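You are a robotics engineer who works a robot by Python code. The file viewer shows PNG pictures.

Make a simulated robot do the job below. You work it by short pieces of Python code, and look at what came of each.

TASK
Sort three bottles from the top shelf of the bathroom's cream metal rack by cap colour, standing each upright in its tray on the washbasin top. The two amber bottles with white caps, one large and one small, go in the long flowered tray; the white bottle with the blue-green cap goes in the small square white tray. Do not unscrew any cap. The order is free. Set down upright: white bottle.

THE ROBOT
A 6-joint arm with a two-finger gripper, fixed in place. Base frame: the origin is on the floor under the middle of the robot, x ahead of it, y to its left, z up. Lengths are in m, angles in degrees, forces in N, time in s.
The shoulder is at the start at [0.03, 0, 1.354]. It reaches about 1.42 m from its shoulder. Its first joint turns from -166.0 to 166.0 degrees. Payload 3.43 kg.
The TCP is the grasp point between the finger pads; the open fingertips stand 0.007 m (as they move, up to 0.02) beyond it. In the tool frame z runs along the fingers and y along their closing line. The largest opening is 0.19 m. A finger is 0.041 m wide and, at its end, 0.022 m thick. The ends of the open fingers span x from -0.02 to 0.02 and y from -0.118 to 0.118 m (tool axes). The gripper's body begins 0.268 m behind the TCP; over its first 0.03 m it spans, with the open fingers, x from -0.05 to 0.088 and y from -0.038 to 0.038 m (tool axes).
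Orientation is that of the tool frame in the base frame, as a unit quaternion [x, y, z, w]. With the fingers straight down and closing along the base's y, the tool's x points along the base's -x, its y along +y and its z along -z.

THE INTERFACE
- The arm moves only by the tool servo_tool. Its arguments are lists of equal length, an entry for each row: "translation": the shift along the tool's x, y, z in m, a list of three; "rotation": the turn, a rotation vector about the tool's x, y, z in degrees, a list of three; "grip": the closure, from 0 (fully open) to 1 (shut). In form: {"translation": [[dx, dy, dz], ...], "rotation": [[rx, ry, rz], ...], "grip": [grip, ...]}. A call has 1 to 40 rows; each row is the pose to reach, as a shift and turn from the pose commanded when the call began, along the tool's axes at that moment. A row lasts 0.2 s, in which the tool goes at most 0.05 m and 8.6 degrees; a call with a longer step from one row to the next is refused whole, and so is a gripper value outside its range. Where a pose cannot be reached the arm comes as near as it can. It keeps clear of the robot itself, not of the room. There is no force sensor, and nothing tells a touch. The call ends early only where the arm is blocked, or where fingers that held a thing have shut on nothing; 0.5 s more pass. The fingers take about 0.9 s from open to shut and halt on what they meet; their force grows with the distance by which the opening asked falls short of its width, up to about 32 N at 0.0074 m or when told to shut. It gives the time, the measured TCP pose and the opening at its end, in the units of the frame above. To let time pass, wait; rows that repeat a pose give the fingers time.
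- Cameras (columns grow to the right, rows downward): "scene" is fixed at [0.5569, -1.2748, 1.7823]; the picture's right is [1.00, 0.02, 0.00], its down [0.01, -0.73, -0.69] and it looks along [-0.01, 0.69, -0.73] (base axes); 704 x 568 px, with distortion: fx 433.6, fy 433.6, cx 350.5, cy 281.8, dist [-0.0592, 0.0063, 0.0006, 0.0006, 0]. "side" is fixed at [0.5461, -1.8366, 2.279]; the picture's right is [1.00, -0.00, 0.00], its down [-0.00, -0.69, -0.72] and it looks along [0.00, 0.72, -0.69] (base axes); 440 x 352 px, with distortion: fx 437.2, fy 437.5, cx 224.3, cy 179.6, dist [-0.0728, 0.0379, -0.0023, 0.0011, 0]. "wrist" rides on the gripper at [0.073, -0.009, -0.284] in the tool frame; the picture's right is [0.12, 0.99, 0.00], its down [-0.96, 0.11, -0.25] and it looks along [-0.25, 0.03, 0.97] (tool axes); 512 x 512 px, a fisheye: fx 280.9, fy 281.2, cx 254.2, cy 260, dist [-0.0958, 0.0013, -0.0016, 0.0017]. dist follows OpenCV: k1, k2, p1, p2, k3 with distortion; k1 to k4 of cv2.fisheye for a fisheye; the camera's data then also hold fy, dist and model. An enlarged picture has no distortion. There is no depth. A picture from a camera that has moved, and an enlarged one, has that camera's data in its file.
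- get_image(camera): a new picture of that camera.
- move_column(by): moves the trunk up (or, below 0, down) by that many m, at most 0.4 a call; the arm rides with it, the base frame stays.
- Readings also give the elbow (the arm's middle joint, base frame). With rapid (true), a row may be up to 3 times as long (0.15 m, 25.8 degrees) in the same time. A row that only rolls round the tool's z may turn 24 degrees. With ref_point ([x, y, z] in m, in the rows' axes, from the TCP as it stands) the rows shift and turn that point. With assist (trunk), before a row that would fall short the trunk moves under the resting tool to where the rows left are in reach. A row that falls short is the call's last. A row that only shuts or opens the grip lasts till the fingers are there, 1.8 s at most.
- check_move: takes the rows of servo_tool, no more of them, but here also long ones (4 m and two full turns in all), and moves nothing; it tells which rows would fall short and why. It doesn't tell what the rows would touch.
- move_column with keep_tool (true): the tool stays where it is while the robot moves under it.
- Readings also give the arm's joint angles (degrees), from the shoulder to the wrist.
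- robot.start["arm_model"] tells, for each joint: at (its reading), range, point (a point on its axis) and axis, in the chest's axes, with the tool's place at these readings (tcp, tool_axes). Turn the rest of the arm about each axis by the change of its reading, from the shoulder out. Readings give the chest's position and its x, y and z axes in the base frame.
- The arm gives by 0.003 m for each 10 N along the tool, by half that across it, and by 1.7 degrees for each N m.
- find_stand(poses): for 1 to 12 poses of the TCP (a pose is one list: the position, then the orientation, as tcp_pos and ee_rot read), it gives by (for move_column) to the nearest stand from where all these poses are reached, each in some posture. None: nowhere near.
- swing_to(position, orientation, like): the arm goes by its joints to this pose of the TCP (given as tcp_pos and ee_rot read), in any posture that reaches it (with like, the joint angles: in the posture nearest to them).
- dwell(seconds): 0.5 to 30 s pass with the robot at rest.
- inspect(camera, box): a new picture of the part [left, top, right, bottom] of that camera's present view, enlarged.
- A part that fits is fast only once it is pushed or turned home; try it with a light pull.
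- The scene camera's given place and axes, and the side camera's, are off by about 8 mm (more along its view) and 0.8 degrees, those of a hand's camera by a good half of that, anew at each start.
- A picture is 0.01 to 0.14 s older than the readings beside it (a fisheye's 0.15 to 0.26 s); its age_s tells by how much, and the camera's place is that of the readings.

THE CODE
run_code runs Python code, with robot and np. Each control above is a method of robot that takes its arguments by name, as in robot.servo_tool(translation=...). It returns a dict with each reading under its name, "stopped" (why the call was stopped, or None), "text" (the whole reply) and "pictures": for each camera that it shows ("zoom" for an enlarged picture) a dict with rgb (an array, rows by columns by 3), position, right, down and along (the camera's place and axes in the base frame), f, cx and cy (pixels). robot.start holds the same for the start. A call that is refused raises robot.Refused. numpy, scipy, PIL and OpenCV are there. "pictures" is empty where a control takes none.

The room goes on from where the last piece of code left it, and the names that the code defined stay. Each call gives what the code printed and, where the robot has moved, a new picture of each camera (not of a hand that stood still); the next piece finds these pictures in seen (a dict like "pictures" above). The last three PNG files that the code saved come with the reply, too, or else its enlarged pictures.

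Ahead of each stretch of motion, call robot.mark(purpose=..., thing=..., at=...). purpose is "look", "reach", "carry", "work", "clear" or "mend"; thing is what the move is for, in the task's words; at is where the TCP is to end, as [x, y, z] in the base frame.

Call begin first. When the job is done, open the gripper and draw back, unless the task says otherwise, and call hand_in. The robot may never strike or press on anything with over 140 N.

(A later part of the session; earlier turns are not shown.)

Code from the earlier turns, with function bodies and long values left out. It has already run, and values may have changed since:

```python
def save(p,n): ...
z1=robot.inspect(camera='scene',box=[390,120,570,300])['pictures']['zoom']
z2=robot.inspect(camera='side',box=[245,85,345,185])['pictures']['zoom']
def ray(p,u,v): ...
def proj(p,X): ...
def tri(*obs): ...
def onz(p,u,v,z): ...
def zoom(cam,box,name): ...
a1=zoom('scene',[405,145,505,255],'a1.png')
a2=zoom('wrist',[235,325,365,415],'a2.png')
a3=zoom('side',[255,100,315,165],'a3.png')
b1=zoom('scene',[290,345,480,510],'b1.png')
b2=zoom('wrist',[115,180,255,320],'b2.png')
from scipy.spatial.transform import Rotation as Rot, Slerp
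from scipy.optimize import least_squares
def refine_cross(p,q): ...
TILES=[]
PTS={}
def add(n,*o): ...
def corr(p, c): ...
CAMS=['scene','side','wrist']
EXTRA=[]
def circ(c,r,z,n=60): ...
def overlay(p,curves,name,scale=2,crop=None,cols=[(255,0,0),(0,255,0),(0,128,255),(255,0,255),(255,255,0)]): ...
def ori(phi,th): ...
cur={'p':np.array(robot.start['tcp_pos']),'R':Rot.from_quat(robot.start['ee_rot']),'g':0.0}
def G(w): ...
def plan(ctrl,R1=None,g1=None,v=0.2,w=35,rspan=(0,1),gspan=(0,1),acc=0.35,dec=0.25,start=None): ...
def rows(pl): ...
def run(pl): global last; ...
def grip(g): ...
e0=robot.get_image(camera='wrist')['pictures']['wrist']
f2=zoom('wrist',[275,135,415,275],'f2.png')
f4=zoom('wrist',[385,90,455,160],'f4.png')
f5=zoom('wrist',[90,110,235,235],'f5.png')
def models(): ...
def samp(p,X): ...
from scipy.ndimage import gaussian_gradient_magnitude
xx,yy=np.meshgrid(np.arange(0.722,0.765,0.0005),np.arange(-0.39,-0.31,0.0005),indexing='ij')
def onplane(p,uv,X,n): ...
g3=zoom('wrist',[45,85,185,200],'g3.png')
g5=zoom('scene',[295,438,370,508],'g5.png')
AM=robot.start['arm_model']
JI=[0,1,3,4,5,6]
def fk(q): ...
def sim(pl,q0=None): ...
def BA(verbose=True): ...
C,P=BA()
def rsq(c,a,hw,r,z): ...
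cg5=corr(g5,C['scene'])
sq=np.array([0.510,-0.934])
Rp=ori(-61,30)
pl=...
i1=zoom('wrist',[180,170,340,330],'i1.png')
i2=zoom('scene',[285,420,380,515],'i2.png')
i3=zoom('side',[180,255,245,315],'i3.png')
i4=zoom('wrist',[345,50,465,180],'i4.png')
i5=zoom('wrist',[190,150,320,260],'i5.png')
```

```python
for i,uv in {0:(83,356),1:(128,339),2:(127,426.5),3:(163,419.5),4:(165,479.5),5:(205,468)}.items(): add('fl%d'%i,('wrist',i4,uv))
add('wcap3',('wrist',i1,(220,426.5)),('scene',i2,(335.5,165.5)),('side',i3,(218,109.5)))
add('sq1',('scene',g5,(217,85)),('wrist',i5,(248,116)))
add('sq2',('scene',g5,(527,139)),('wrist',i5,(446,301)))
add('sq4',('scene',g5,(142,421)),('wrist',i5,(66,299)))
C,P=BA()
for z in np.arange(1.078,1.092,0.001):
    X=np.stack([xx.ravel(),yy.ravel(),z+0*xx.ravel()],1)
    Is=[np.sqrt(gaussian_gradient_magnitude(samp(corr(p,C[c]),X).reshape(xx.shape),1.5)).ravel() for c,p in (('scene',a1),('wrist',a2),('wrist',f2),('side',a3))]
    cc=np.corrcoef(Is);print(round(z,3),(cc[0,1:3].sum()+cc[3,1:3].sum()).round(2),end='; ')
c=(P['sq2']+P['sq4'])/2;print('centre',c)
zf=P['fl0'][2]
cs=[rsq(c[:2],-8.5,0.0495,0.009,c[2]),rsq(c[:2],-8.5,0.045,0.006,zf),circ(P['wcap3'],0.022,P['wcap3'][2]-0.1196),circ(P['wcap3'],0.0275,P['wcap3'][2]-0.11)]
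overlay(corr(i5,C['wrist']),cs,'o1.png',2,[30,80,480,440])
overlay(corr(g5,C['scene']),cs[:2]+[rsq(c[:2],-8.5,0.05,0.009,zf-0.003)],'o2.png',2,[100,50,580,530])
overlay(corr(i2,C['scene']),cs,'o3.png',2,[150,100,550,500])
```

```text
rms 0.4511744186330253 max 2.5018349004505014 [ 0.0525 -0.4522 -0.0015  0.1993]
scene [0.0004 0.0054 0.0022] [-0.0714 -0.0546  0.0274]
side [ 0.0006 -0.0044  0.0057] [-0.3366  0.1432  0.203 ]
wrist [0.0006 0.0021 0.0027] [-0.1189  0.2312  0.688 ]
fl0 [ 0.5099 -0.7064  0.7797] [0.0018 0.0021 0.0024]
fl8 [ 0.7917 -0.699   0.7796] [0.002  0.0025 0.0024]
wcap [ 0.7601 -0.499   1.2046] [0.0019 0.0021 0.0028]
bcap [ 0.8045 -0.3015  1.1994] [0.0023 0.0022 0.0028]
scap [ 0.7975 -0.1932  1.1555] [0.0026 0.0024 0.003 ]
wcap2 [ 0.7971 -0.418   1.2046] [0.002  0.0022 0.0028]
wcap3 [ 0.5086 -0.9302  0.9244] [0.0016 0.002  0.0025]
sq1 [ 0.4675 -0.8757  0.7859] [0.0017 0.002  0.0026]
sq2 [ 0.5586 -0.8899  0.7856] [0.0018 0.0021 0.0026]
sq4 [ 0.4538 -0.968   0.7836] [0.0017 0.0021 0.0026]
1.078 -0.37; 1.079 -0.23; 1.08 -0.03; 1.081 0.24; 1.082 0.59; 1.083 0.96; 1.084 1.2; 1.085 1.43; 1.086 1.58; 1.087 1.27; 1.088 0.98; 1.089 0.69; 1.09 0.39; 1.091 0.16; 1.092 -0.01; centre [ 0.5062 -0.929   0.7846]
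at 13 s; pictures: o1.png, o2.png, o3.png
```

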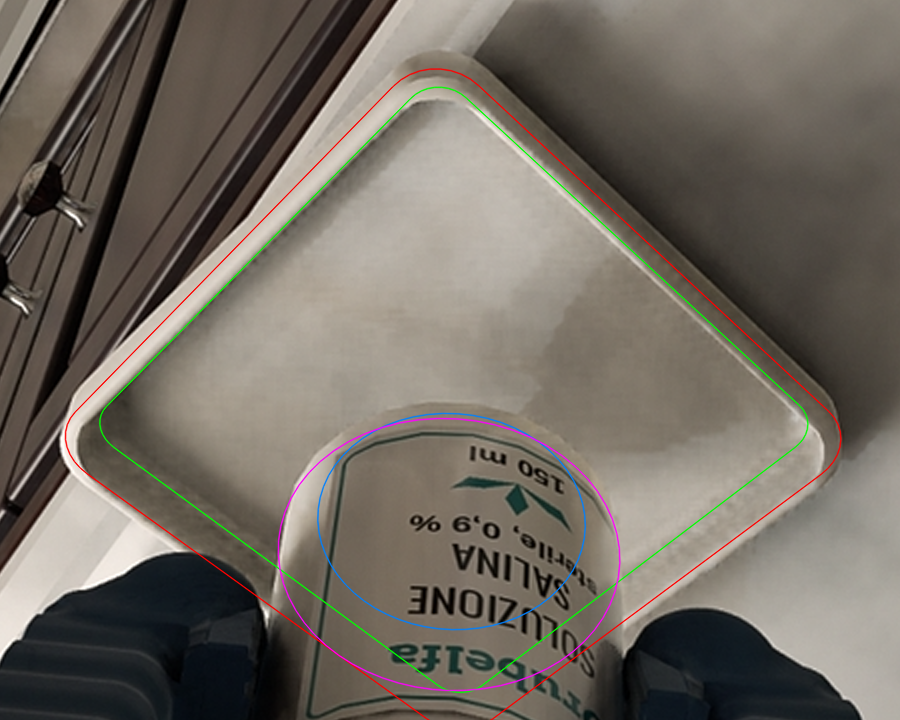

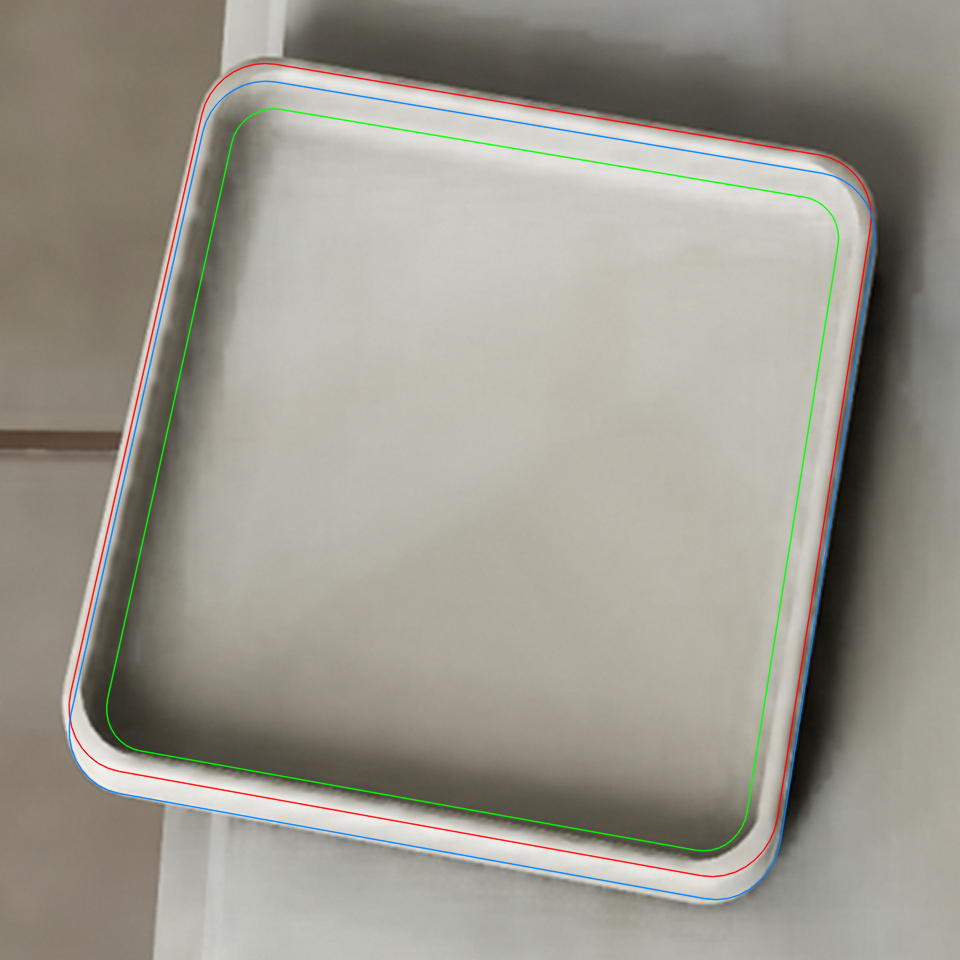

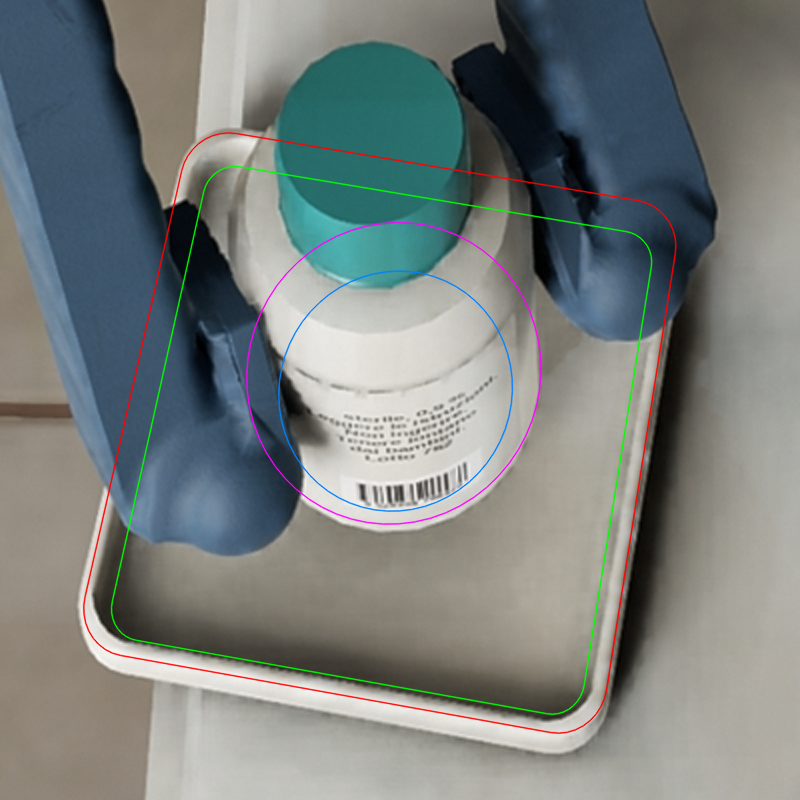

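```python
W=lambda p:corr(p,C['wrist']);Sc=lambda p:corr(p,C['scene']);Sd=lambda p:corr(p,C['side'])
print(tri((W(i4),178,106),(W(b2),455,117),(W(g3),387,158),(W(f5),261,128),(Sc(b1),135,44)))
print(tri((W(i4),177,140),(W(b2),441,127),(W(g3),380,175),(W(f5),261,147)))
j1=zoom('wrist',[270,185,320,240],'j1.png')
j2=zoom('wrist',[360,10,420,70],'j2.png')
j3=zoom('side',[195,288,230,312],'j3.png')
overlay(W(j1),[rsq(c[:2],-8.5,0.0485,0.009,0.7855),rsq(c[:2],-8.5,0.044,0.006,0.775)],'j1.png',2)
```

```text
(array([ 0.4645, -0.6098,  0.759 ]), [0.0004, 0.0022, 0.0043, 0.0022, 0.0008])
(array([ 0.4741, -0.6214,  0.7706]), [0.0022, 0.0021, 0.006, 0.0042])
at 13 s; pictures: j2.png, j3.png, j1.png
```

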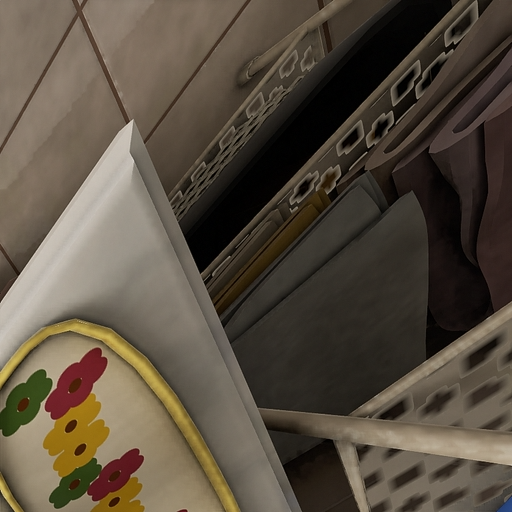

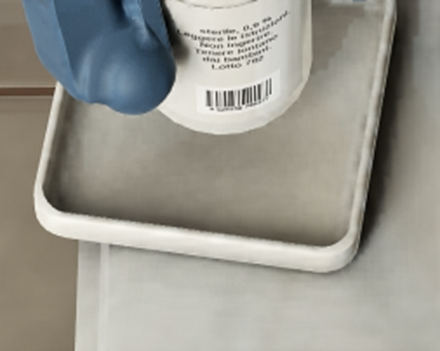

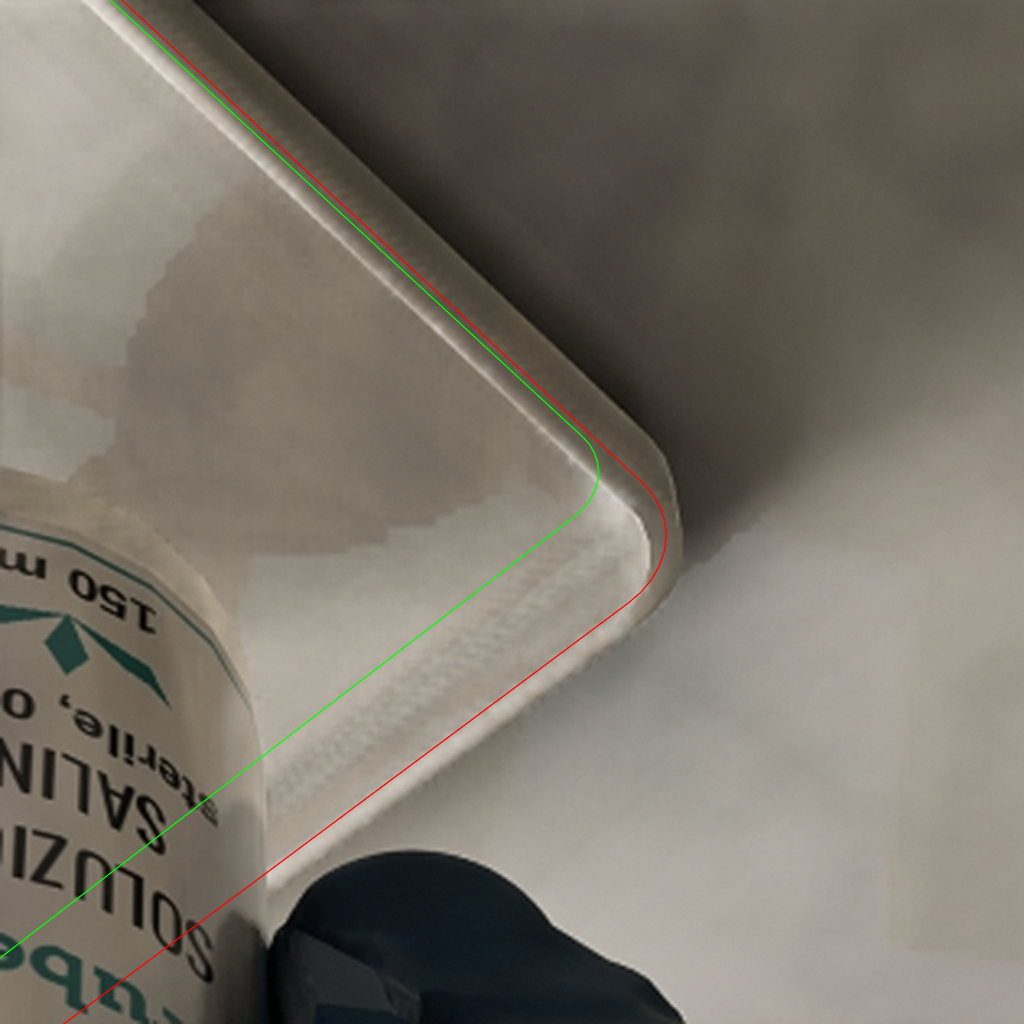

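```python
tgt=cur['p']+[0,0,-0.032]
robot.mark(purpose='carry',thing='white bottle with the blue-green cap',at=tgt.tolist())
run(plan([tgt],v=0.06,dec=0.08))
k1=zoom('wrist',[180,170,340,330],'k1.png')
k2=zoom('scene',[285,420,380,515],'k2.png')
k3=zoom('side',[180,255,245,315],'k3.png')
```

```text
stopped None
time: 14.6
tcp_pos: [0.5098, -0.9341, 0.8369]
ee_rot: [0.489, 0.833, -0.131, 0.225]
width: 0.0526
joint angles: [63.4, 69.2, 0.0, 74.1, 11.3, 6.9, -13.3]
elbow: [0.274, -0.4908, 1.5164]
joints allow a turn about the tool's z of: [190.0, -160.0]
trunk travel left (down, up): [-0.331, 0.109]
chest position: [0.0007, 0.0007, 1.3525]
chest axes: [[1.0, 0.0001, -0.0004], [-0.0001, 1.0, -0.0002], [0.0004, 0.0002, 1.0]]
err [-0.0002 -0.0001  0.0039] [-0.0984 -0.173   0.1988]
at 15 s; pictures: scene, wrist, side, k1.png, k2.png, k3.png
```

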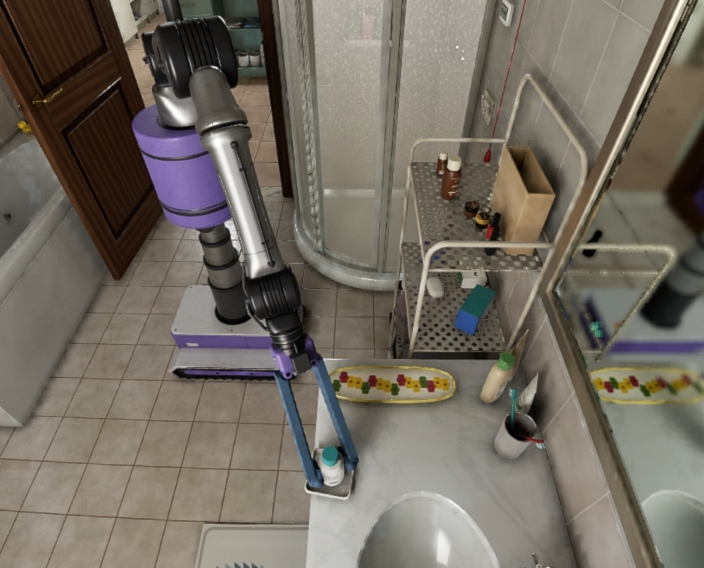

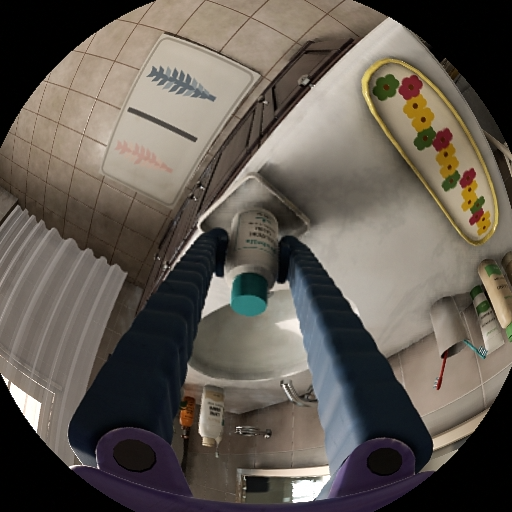

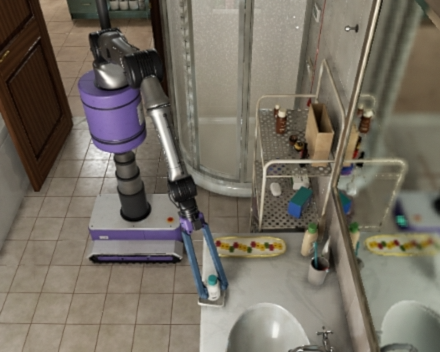

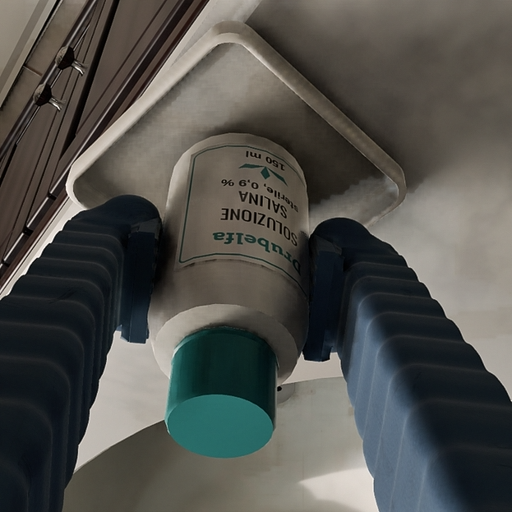

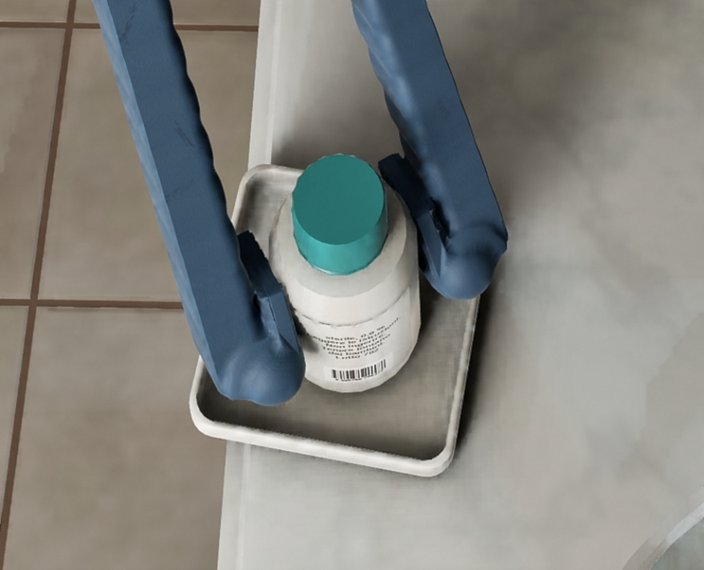

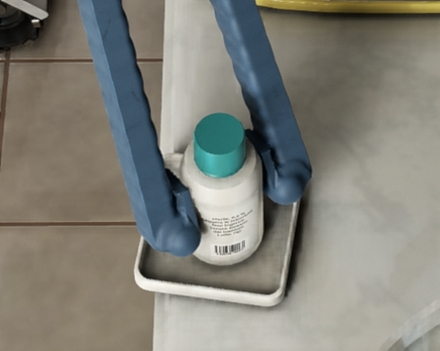

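```python
def release(wopen,wheld,up,back):
    p0=cur['p']+[0,0,up];R=cur['R'];z=R.apply([0,0,1]);g=G(wopen)
    st=dict(p=p0,R=R,g=g);Ps,Rs,gs=plan([p0-back*z],start=st,v=0.2,acc=0.3,dec=0.4)
    return [p0,p0,p0]+list(Ps),[R]*3+Rs,[G(wheld+0.008),g,g]+gs
pl=release(0.088,0.055,0.003,0.11)
robot.mark(purpose='clear',thing='white bottle with the blue-green cap',at=pl[0][-1].tolist())
run(pl)
l1=zoom('scene',[285,420,380,515],'l1.png')
l2=zoom('scene',[405,145,505,255],'l2.png')
Rb=ori(-22,15);zb=Rb.apply([0,0,1]);gb=np.array([0.806,-0.3015,1.141]);preb=gb-0.10*zb
pl=plan([[0.48,-0.82,1.07],[0.58,-0.48,1.29],gb-0.19*zb+[-0.01,-0.01,0],preb],Rb,G(0.078),v=0.23,rspan=(0.05,0.85))
q=sim(pl)
```

```text
stopped None
time: 17.3
tcp_pos: [0.4839, -0.8873, 0.9293]
ee_rot: [0.49, 0.832, -0.131, 0.224]
width: 0.0878
joint angles: [63.5, 57.8, 0.0, 87.8, 17.4, 4.5, -19.6]
elbow: [0.257, -0.4546, 1.6194]
joints allow a turn about the tool's z of: [200.0, -160.0]
trunk travel left (down, up): [-0.331, 0.109]
chest position: [0.001, 0.0002, 1.3523]
chest axes: [[1.0, 0.0001, -0.0006], [-0.0001, 1.0, 0.0002], [0.0006, -0.0002, 1.0]]
err [ 0.0006 -0.0014 -0.002 ] [-0.0318 -0.1183  0.0323]
[[  0.483  -0.882   0.938  63.     57.     88.     14.      5.    -16.      0.54 ]
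 [  0.483  -0.872   0.957  63.     55.     90.     11.      5.    -13.      0.54 ]
 [  0.484  -0.854   0.987  62.     52.     93.      9.      6.    -11.      0.54 ]
 [  0.487  -0.828   1.023  62.     48.     96.      9.      8.    -12.      0.54 ]
 [  0.492  -0.799   1.057  61.     44.     98.      9.     10.    -13.      0.55 ]
 [  0.499  -0.768   1.089  59.     40.    101.      9.     12.    -13.      0.55 ]
 [  0.507  -0.735   1.118  58.     37.    102.      8.     15.    -14.      0.55 ]
 [  0.516  -0.7     1.145  56.     33.    104.      8.     18.    -15.      0.55 ]
 [  0.526  -0.665   1.17   55.     30.    105.      7.     21.    -16.      0.56 ]
 [  0.537  -0.628   1.194  53.     28.    106.      7.     24.    -16.      0.56 ]
 [  0.549  -0.592   1.216  50.     25.    106.      6.     28.    -17.      0.56 ]
 [  0.563  -0.555   1.238  48.     23.    106.      6.     31.    -16.      0.57 ]
 [  0.58   -0.518   1.257  45.     21.    105.      5.     35.    -16.      0.57 ]
 [  0.598  -0.481   1.275  42.     20.    104.      5.     38.    -15.      0.57 ]
 [  0.62   -0.445   1.29   39.     19.    103.      4.     41.    -14.      0.57 ]
 [  0.645  -0.41    1.302  35.     19.    101.      3.     44.    -12.      0.58 ]
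 [  0.674  -0.377   1.309  31.     20.     99.      3.     46.    -10.      0.58 ]
 [  0.706  -0.344   1.309  28.     21.     96.      2.     48.     -7.      0.58 ]
 [  0.737  -0.316   1.299  24.     23.     95.      1.     47.     -3.      0.58 ]
 [  0.76   -0.3     1.278  22.     25.     94.      0.     46.     -1.      0.59 ]
 [  0.773  -0.294   1.257  22.     27.     94.     -0.     44.      1.      0.59 ]
 [  0.78   -0.292   1.243  21.     28.     94.     -0.     43.      1.      0.59 ]
 [  0.782  -0.292   1.238  21.     29.     94.     -0.     42.      1.      0.59 ]]
at 17 s; pictures: scene, wrist, side, l1.png, l2.png
```

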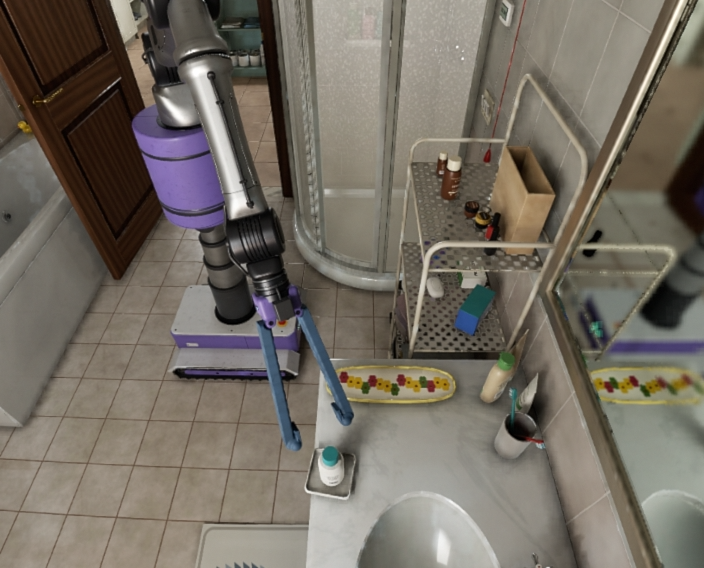

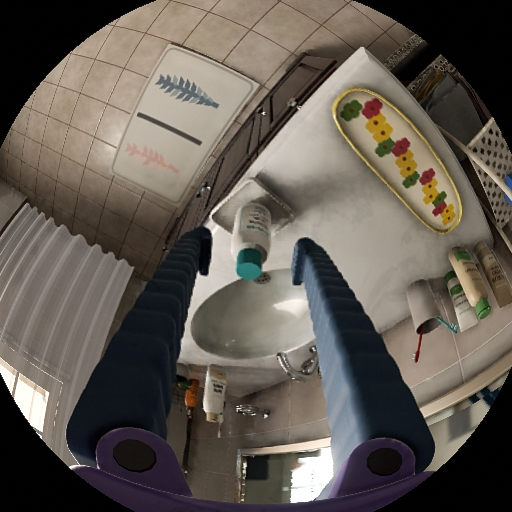

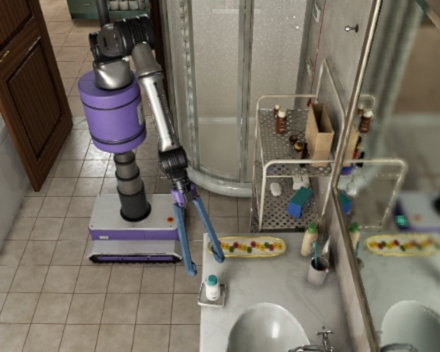

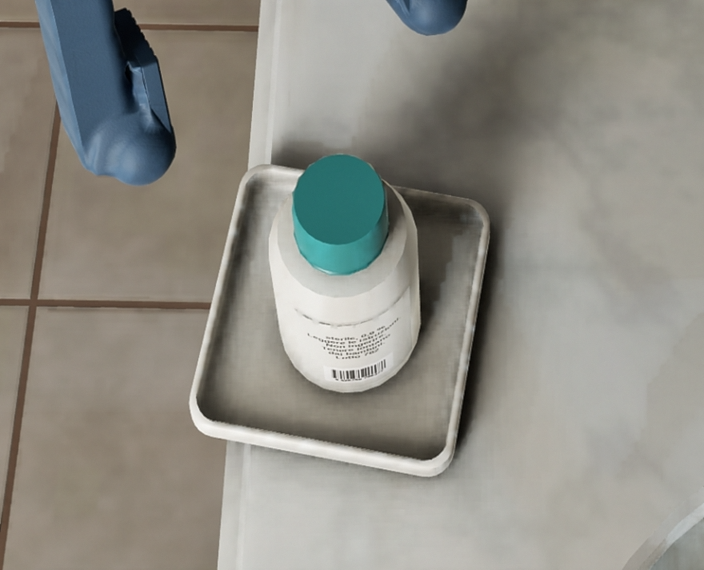

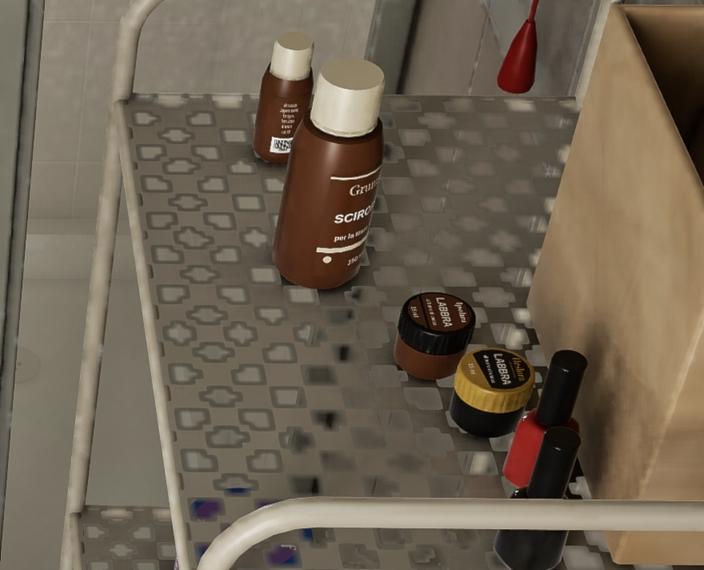

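```python
robot.mark(purpose='reach',thing='large amber bottle with the white cap',at=gb.tolist())
run(pl)
m1=zoom('wrist',[180,170,340,330],'m1.png')
m2=zoom('scene',[405,145,505,255],'m2.png')
print(proj(W(m1),[P['bcap'],P['scap'],last['tcp_pos']]))
```

```text
stopped None
time: 22.3
tcp_pos: [0.7818, -0.2924, 1.2361]
ee_rot: [0.19, 0.973, -0.024, 0.126]
width: 0.0781
joint angles: [21.2, 28.7, 0.0, 93.7, -0.2, 42.9, 0.9]
elbow: [0.3232, -0.1108, 1.833]
joints allow a turn about the tool's z of: [170.0, -170.0]
trunk travel left (down, up): [-0.331, 0.109]
chest position: [0.0011, 0.0005, 1.3524]
chest axes: [[1.0, 0.0, -0.0006], [0.0, 1.0, 0.0], [0.0006, 0.0, 1.0]]
err [-0.0002 -0.0006 -0.0015] [ 0.1586  0.2121 -0.0896]
[[224.477  294.656 ]
 [465.6384 172.8076]
 [227.98   285.878 ]]
at 22 s; pictures: scene, wrist, side, m1.png, m2.png
```

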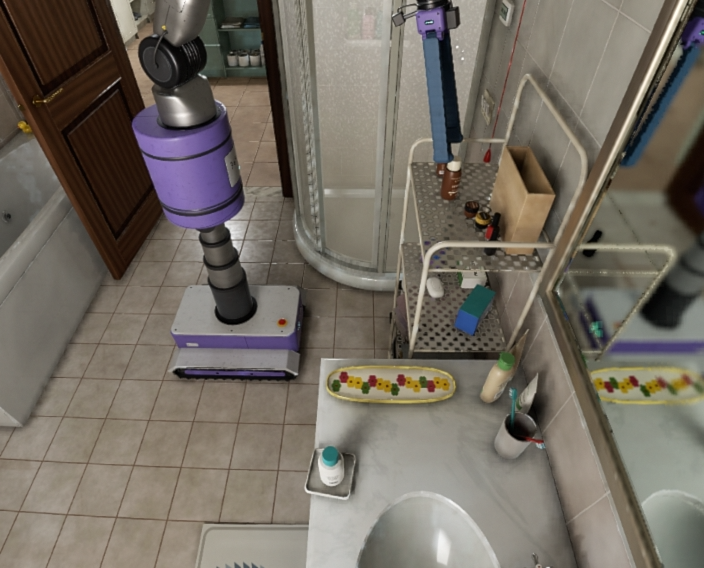

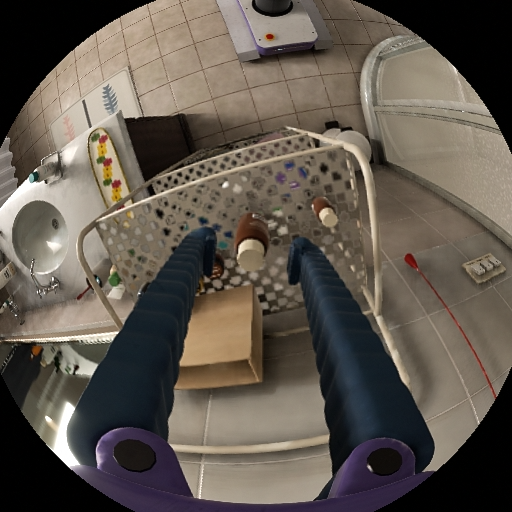

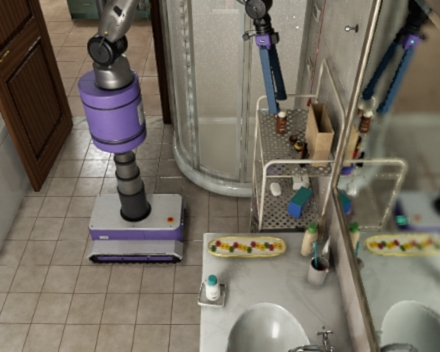

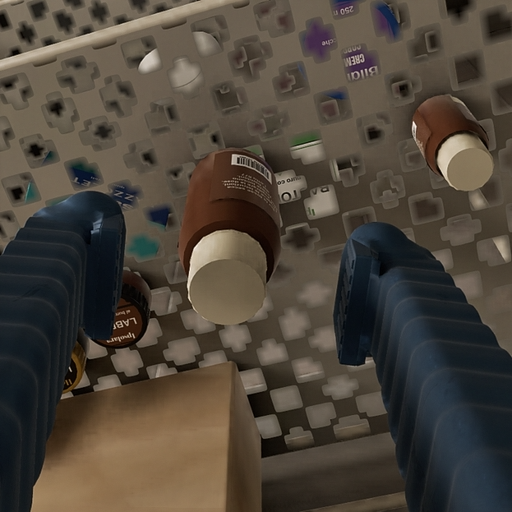

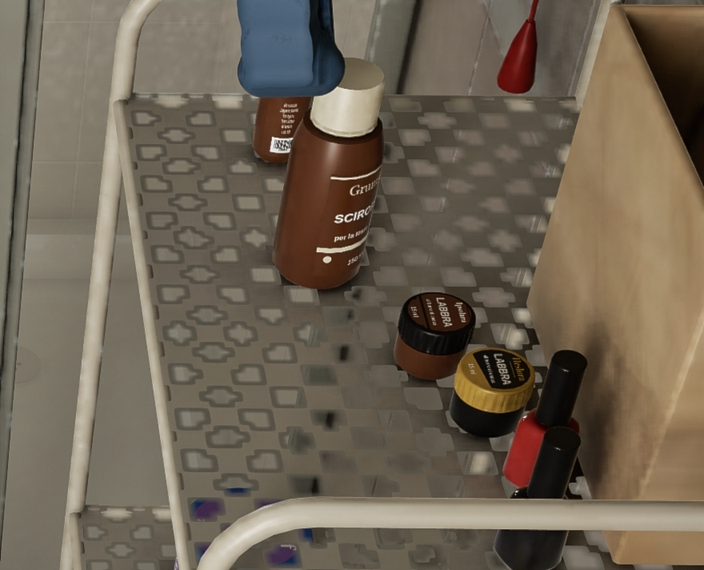

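```python
print(onz(W(m1),226.5,291,P['bcap'][2]),onz(W(m1),470,169.5,P['scap'][2]))
gb=np.array([0.8055,-0.3007,1.139])
robot.mark(purpose='reach',thing='large amber bottle with the white cap',at=gb.tolist())
run(plan([gb],v=0.12,dec=0.2))
grip(1.0)
gb_meas=np.array(last['tcp_pos'])
n1=zoom('wrist',[180,170,340,330],'n1.png')
n2=zoom('scene',[405,145,505,255],'n2.png')
for z in (0.785,0.79,0.795):
    print(z,[onz(Sc(b1),*uv,z)[:2] for uv in [(155,130),(587,140),(370,74),(370,188)]],[onz(W(b2),*uv,z)[:2] for uv in [(357,131),(341,440),(402,287),(299,284)]])
tb=np.array([0.69,-0.700]);Rt=ori(-25,15)
pl=plan([cur['p']+[-0.005,0,0.06],[0.66,-0.34,1.24],[0.565,-0.56,1.17],[0.64,-0.715,1.02],[tb[0],tb[1],0.92],[tb[0],tb[1],0.862]],Rt,v=0.22,rspan=(0.08,0.8))
q=sim(pl)
def clearance(pl,held=0.06,w=0.05):
    segs=[([0.717,-0.578,0.6],[0.717,-0.578,1.16]),([0.717,-0.578,1.16],[0.98,-0.578,1.16]),([0.717,-0.578,1.085],[0.713,-0.14,1.085]),([0.713,-0.14,1.0],[0.713,-0.14,1.165]),([0.713,-0.14,1.165],[0.98,-0.14,1.165]),([0.717,-0.578,1.085],[0.98,-0.578,1.085])]
    O=np.vstack([np.linspace(a,b,80) for a,b in segs])
    B=[[x,s*y,z] for z,y in zip(np.linspace(0.02,-0.27,20),np.linspace(w/2+0.028,0.07,20)) for x in(-.022,.022) for s in(-1,1)]
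    B+=[[x,y,z] for x in np.linspace(-0.06,0.12,8) for y in (-.05,0,.05) for z in (-.268,-.3,-.35)]
    out=[]
    for p,R in zip(pl[0],pl[1]):
        X=np.vstack([R.apply(B)+p,circ(p,0.025,p[2]-held,12)]);out.append(np.linalg.norm(X[:,None]-O,axis=2).min()-0.008)
    print('clearance',np.round(out,3))
clearance(pl)
```

```text
[ 0.8031 -0.3002  1.1994] [ 0.7965 -0.1912  1.1555]
stopped None
time: 24.1
tcp_pos: [0.8056, -0.3006, 1.1384]
ee_rot: [0.189, 0.973, -0.024, 0.127]
width: 0.0781
joint angles: [21.2, 35.8, 0.0, 95.2, -0.2, 34.2, 1.0]
elbow: [0.3758, -0.1348, 1.7929]
joints allow a turn about the tool's z of: [170.0, -170.0]
trunk travel left (down, up): [-0.331, 0.109]
chest position: [0.0014, 0.0005, 1.3524]
chest axes: [[1.0, 0.0, -0.0009], [0.0, 1.0, 0.0], [0.0009, 0.0, 1.0]]
err [ 0.0001  0.0001 -0.0006] [0.1223 0.1034 0.0248]
stopped None
time: 25.2
tcp_pos: [0.806, -0.3009, 1.1385]
ee_rot: [0.189, 0.973, -0.025, 0.127]
width: 0.0452
joint angles: [21.1, 35.8, 0.0, 95.1, -0.4, 34.2, 1.2]
elbow: [0.3741, -0.1303, 1.7907]
joints allow a turn about the tool's z of: [170.0, -170.0]
trunk travel left (down, up): [-0.331, 0.109]
chest position: [0.0011, 0.0007, 1.3522]
chest axes: [[1.0, 0.0, -0.001], [0.0, 1.0, 0.0], [0.001, 0.0, 1.0]]
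err [ 0.0005 -0.0002 -0.0005] [0.0107 0.125  0.0101]
0.785 [array([ 0.4865, -0.7036]), array([ 0.8163, -0.7068]), array([ 0.6537, -0.6511]), array([ 0.649 , -0.7495])] [array([ 0.4848, -0.7038]), array([ 0.8132, -0.6998]), array([ 0.6373, -0.6478]), array([ 0.6454, -0.7529])]
0.79 [array([ 0.4868, -0.7065]), array([ 0.815 , -0.7097]), array([ 0.6532, -0.6543]), array([ 0.6485, -0.7522])] [array([ 0.4843, -0.703 ]), array([ 0.8109, -0.699 ]), array([ 0.636 , -0.6473]), array([ 0.644 , -0.7518])]
0.795 [array([ 0.4872, -0.7094]), array([ 0.8137, -0.7126]), array([ 0.6527, -0.6574]), array([ 0.6481, -0.7549])] [array([ 0.4839, -0.7022]), array([ 0.8086, -0.6982]), array([ 0.6347, -0.6468]), array([ 0.6427, -0.7507])]
[[  0.805  -0.301   1.147  21.     35.     95.     -0.     35.      1.      1.   ]
 [  0.798  -0.302   1.168  21.     34.     95.     -0.     36.      1.      1.   ]
 [  0.777  -0.308   1.196  23.     31.     96.      0.     38.     -1.      1.   ]
 [  0.74   -0.318   1.216  25.     27.    100.      1.     38.     -3.      1.   ]
 [  0.701  -0.333   1.226  27.     24.    104.      2.     37.     -6.      1.   ]
 [  0.667  -0.361   1.226  31.     23.    106.      4.     36.    -11.      1.   ]
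 [  0.641  -0.395   1.22   35.     23.    107.      5.     36.    -16.      1.   ]
 [  0.621  -0.432   1.211  38.     24.    107.      7.     35.    -21.      1.   ]
 [  0.604  -0.47    1.198  42.     26.    106.      8.     35.    -25.      1.   ]
 [  0.593  -0.509   1.182  45.     28.    104.     10.     35.    -29.      1.   ]
 [  0.587  -0.547   1.163  48.     31.    101.     11.     35.    -32.      1.   ]
 [  0.587  -0.584   1.14   50.     35.     98.     11.     35.    -34.      1.   ]
 [  0.594  -0.617   1.113  51.     39.     94.     12.     35.    -35.      1.   ]
 [  0.607  -0.648   1.085  52.     43.     89.     12.     35.    -36.      1.   ]
 [  0.623  -0.675   1.055  52.     47.     84.     12.     36.    -36.      1.   ]
 [  0.639  -0.697   1.021  52.     52.     79.     12.     36.    -35.      1.   ]
 [  0.658  -0.708   0.984  51.     56.     76.     11.     36.    -35.      1.   ]
 [  0.676  -0.704   0.945  50.     59.     74.     11.     34.    -34.      1.   ]
 [  0.685  -0.701   0.91   50.     62.     73.     12.     32.    -34.      1.   ]
 [  0.689  -0.7     0.884  49.     64.     72.     12.     31.    -34.      1.   ]
 [  0.69   -0.7     0.868  49.     65.     72.     12.     30.    -34.      1.   ]
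 [  0.69   -0.7     0.862  49.     66.     71.     12.     30.    -34.      1.   ]]
clearance [0.058 0.056 0.056 0.063 0.073 0.076 0.082 0.088 0.094 0.098 0.098 0.082 0.069 0.063 0.069 0.076 0.073 0.06  0.051 0.048 0.048 0.048]
at 25 s; pictures: scene, wrist, side, n1.png, n2.png
```

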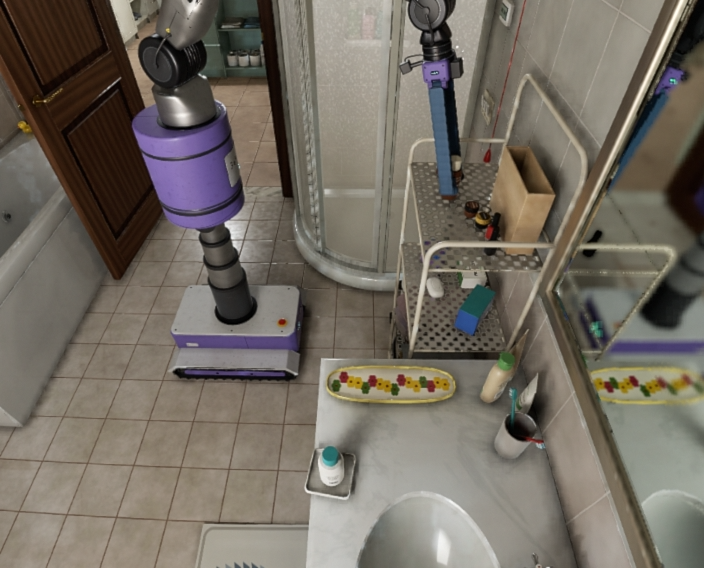

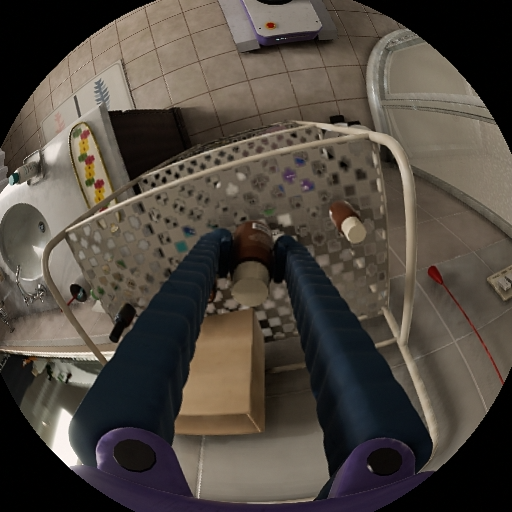

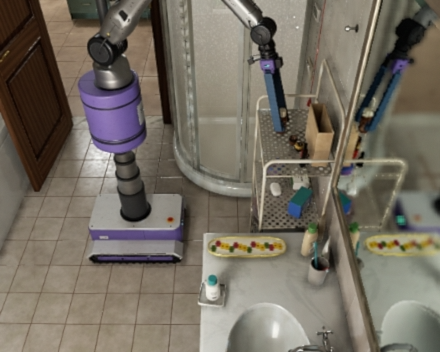

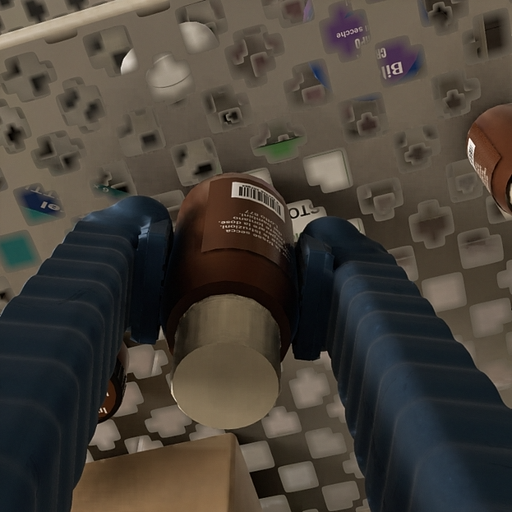

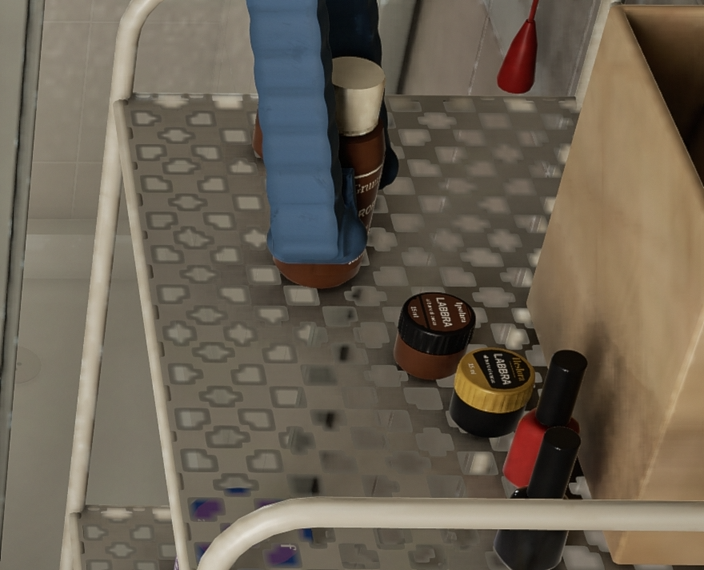

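```python
tb=np.array([0.684,-0.7025])
robot.mark(purpose='carry',thing='large amber bottle with the white cap',at=[tb[0],tb[1],0.832])
pl=plan([cur['p']+[-0.005,0,0.06],[0.66,-0.34,1.23],[0.57,-0.56,1.16],[0.635,-0.705,1.02],[tb[0],tb[1],0.92],[tb[0],tb[1],0.856]],Rt,v=0.22,rspan=(0.08,0.8))
clearance(pl)
run(pl)
p1=zoom('wrist',[180,170,340,330],'p1.png')
p2=zoom('scene',[320,320,470,420],'p2.png')
```

```text
clearance [0.058 0.056 0.054 0.059 0.066 0.068 0.073 0.08  0.086 0.091 0.09  0.08  0.067 0.061 0.066 0.073 0.071 0.061 0.055 0.054 0.053 0.053]
stopped None
time: 30.1
tcp_pos: [0.6836, -0.7032, 0.8547]
ee_rot: [0.213, 0.968, -0.028, 0.127]
width: 0.0452
joint angles: [49.8, 65.8, 0.0, 72.0, 13.0, 29.1, -35.7]
elbow: [0.3766, -0.4122, 1.5458]
joints allow a turn about the tool's z of: [200.0, -130.0]
trunk travel left (down, up): [-0.331, 0.109]
chest position: [0.0008, 0.0006, 1.3522]
chest axes: [[1.0, 0.0, -0.0008], [0.0, 1.0, 0.0], [0.0008, 0.0, 1.0]]
err [-0.0004 -0.0007 -0.0013] [0.0155 0.0477 0.1798]
at 30 s; pictures: scene, wrist, side, p1.png, p2.png
```

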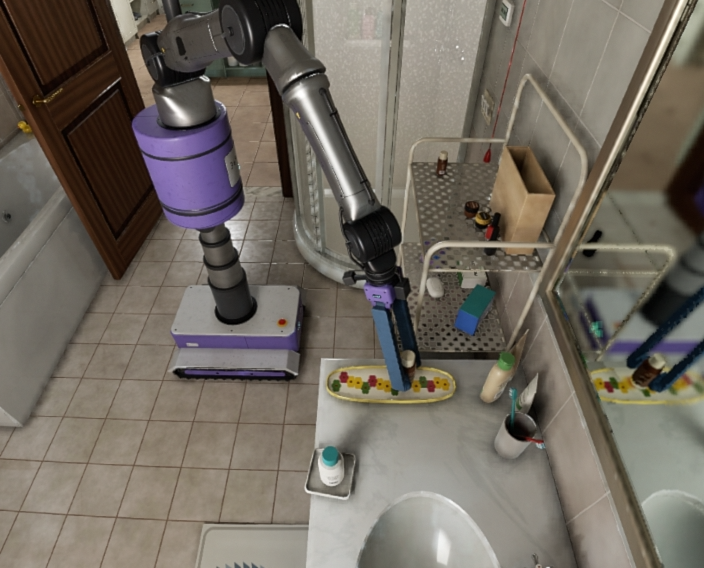

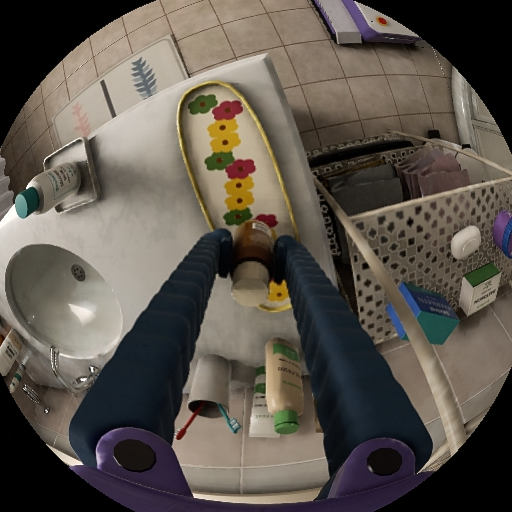

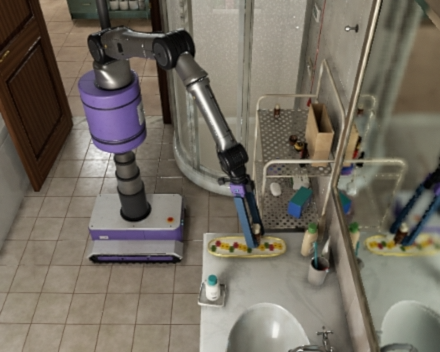

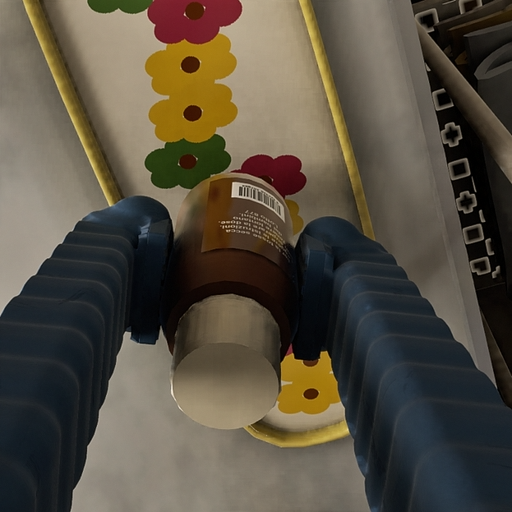

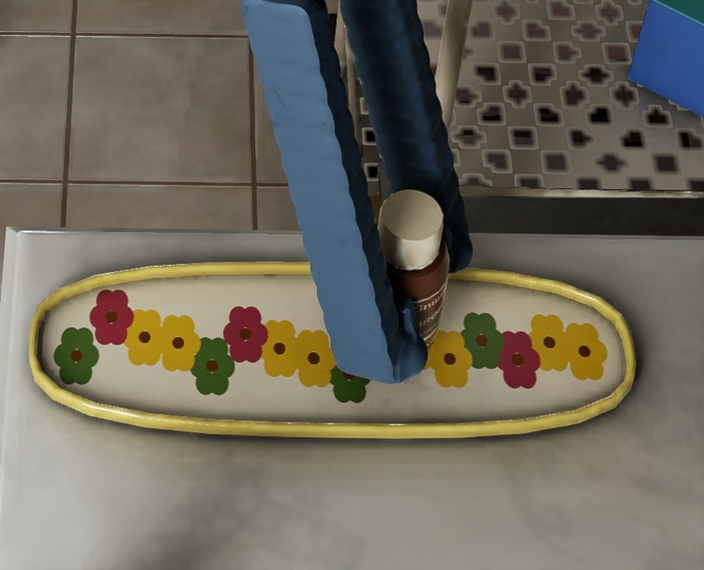

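```python
print(tri((W(p1),188,162),(Sc(b1),382,150)),tri((W(p1),311,394),(Sc(b1),552,134)),tri((W(p1),194.5,11),(Sc(b1),307.5,121)))
tgt=cur['p']+[0,0,-0.0245]
robot.mark(purpose='carry',thing='large amber bottle with the white cap',at=tgt.tolist())
run(plan([tgt],v=0.06,dec=0.08))
q1=zoom('wrist',[180,170,340,330],'q1.png')
q2=zoom('scene',[320,320,470,420],'q2.png')
```

```text
(array([ 0.6605, -0.7141,  0.7785]), [0.0002, 0.0002]) (array([ 0.792 , -0.6983,  0.7787]), [0.0002, 0.0002]) (array([ 0.6038, -0.6904,  0.779 ]), [0.0, 0.0])
stopped None
time: 31.2
tcp_pos: [0.6848, -0.7014, 0.8329]
ee_rot: [0.213, 0.969, -0.028, 0.126]
width: 0.0452
joint angles: [49.8, 67.7, 0.0, 70.9, 13.0, 28.6, -35.8]
elbow: [0.3813, -0.4153, 1.5311]
joints allow a turn about the tool's z of: [210.0, -130.0]
trunk travel left (down, up): [-0.331, 0.109]
chest position: [0.001, 0.0005, 1.3524]
chest axes: [[1.0, 0.0, -0.0005], [0.0, 1.0, -0.0002], [0.0005, 0.0002, 1.0]]
err [0.0008 0.0011 0.0014] [0.0433 0.1732 0.201 ]
at 31 s; pictures: scene, wrist, side, q1.png, q2.png
```

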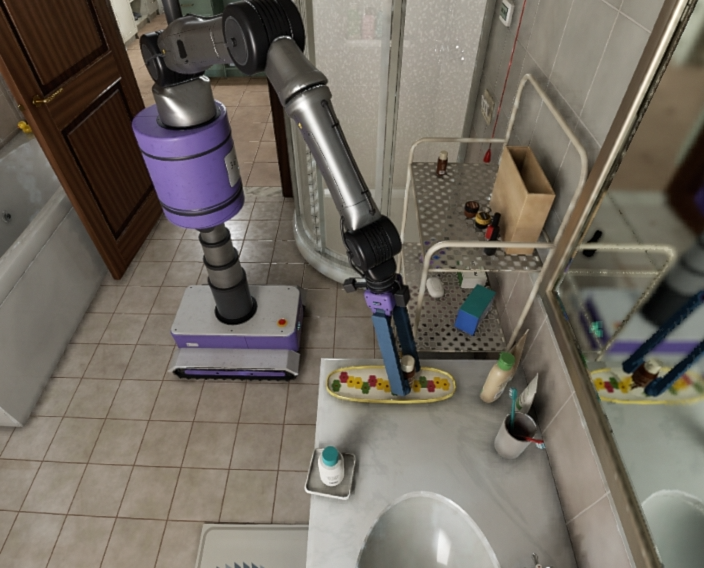

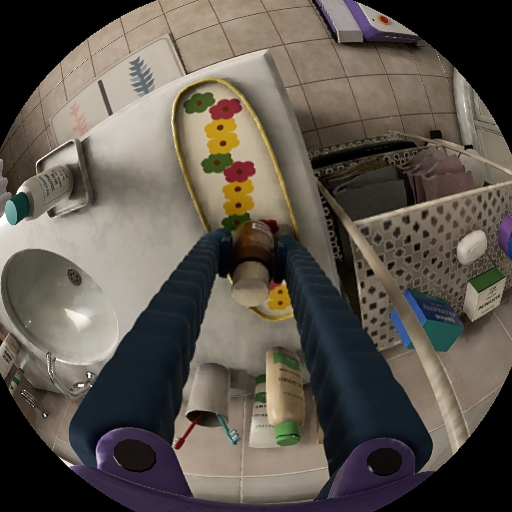

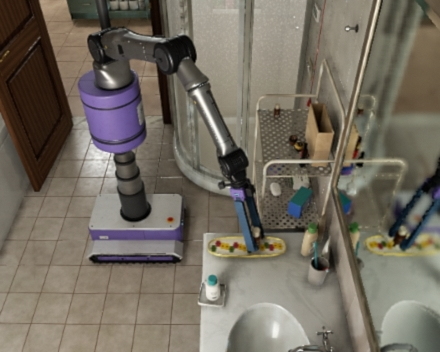

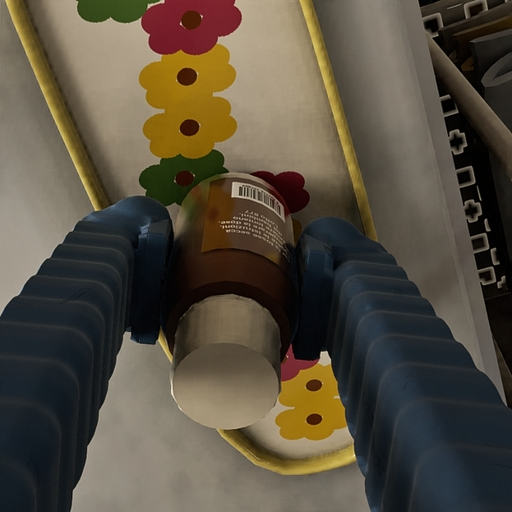

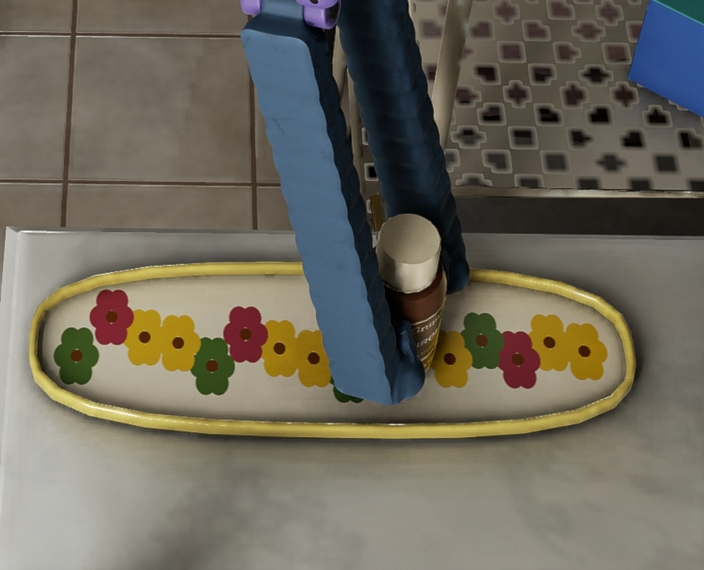

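```python
pl=release(0.078,0.047,0.002,0.11)
robot.mark(purpose='clear',thing='large amber bottle with the white cap',at=pl[0][-1].tolist())
run(pl)
r1=zoom('scene',[320,320,470,420],'r1.png')
r2=zoom('scene',[395,120,515,220],'r2.png')
# far rail: intersect planes from two views
def plane(p,a,b):
    o,d1_=ray(p,*a);_,d2_=ray(p,*b);return o,np.cross(d1_,d2_)
o,n=plane(W(f4),(440,80),(494,250))
for uv in [(200,68.5),(300,69),(400,69.5)]: print('rail',onplane(Sc(z1),uv,o,n))
print('cord',tri((Sc(z1),370,130),(W(e0),488,134),(Sd(z2),268,70)))
print(proj(Sc(r2),P['scap']))
```

```text
stopped None
time: 33.5
tcp_pos: [0.6576, -0.6917, 0.9372]
ee_rot: [0.217, 0.968, -0.029, 0.126]
width: 0.0778
joint angles: [50.5, 57.6, 0.0, 78.6, 12.3, 30.8, -35.1]
elbow: [0.3525, -0.3901, 1.6217]
joints allow a turn about the tool's z of: [210.0, -130.0]
trunk travel left (down, up): [-0.331, 0.109]
chest position: [0.0013, 0.0002, 1.3523]
chest axes: [[1.0, 0.0, -0.0007], [0.0, 1.0, 0.0], [0.0007, 0.0, 1.0]]
err [-0.0006 -0.0012 -0.0026] [-0.0124  0.1702 -0.2816]
rail [ 0.7724 -0.1341  1.1619]
rail [ 0.8646 -0.1311  1.1606]
rail [ 0.957  -0.1281  1.1592]
cord (array([ 0.9861, -0.0006,  1.0201]), [0.0013, 0.0009, 0.0005])
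[[286.7796 188.7433]]
at 33 s; pictures: scene, wrist, side, r1.png, r2.png
```

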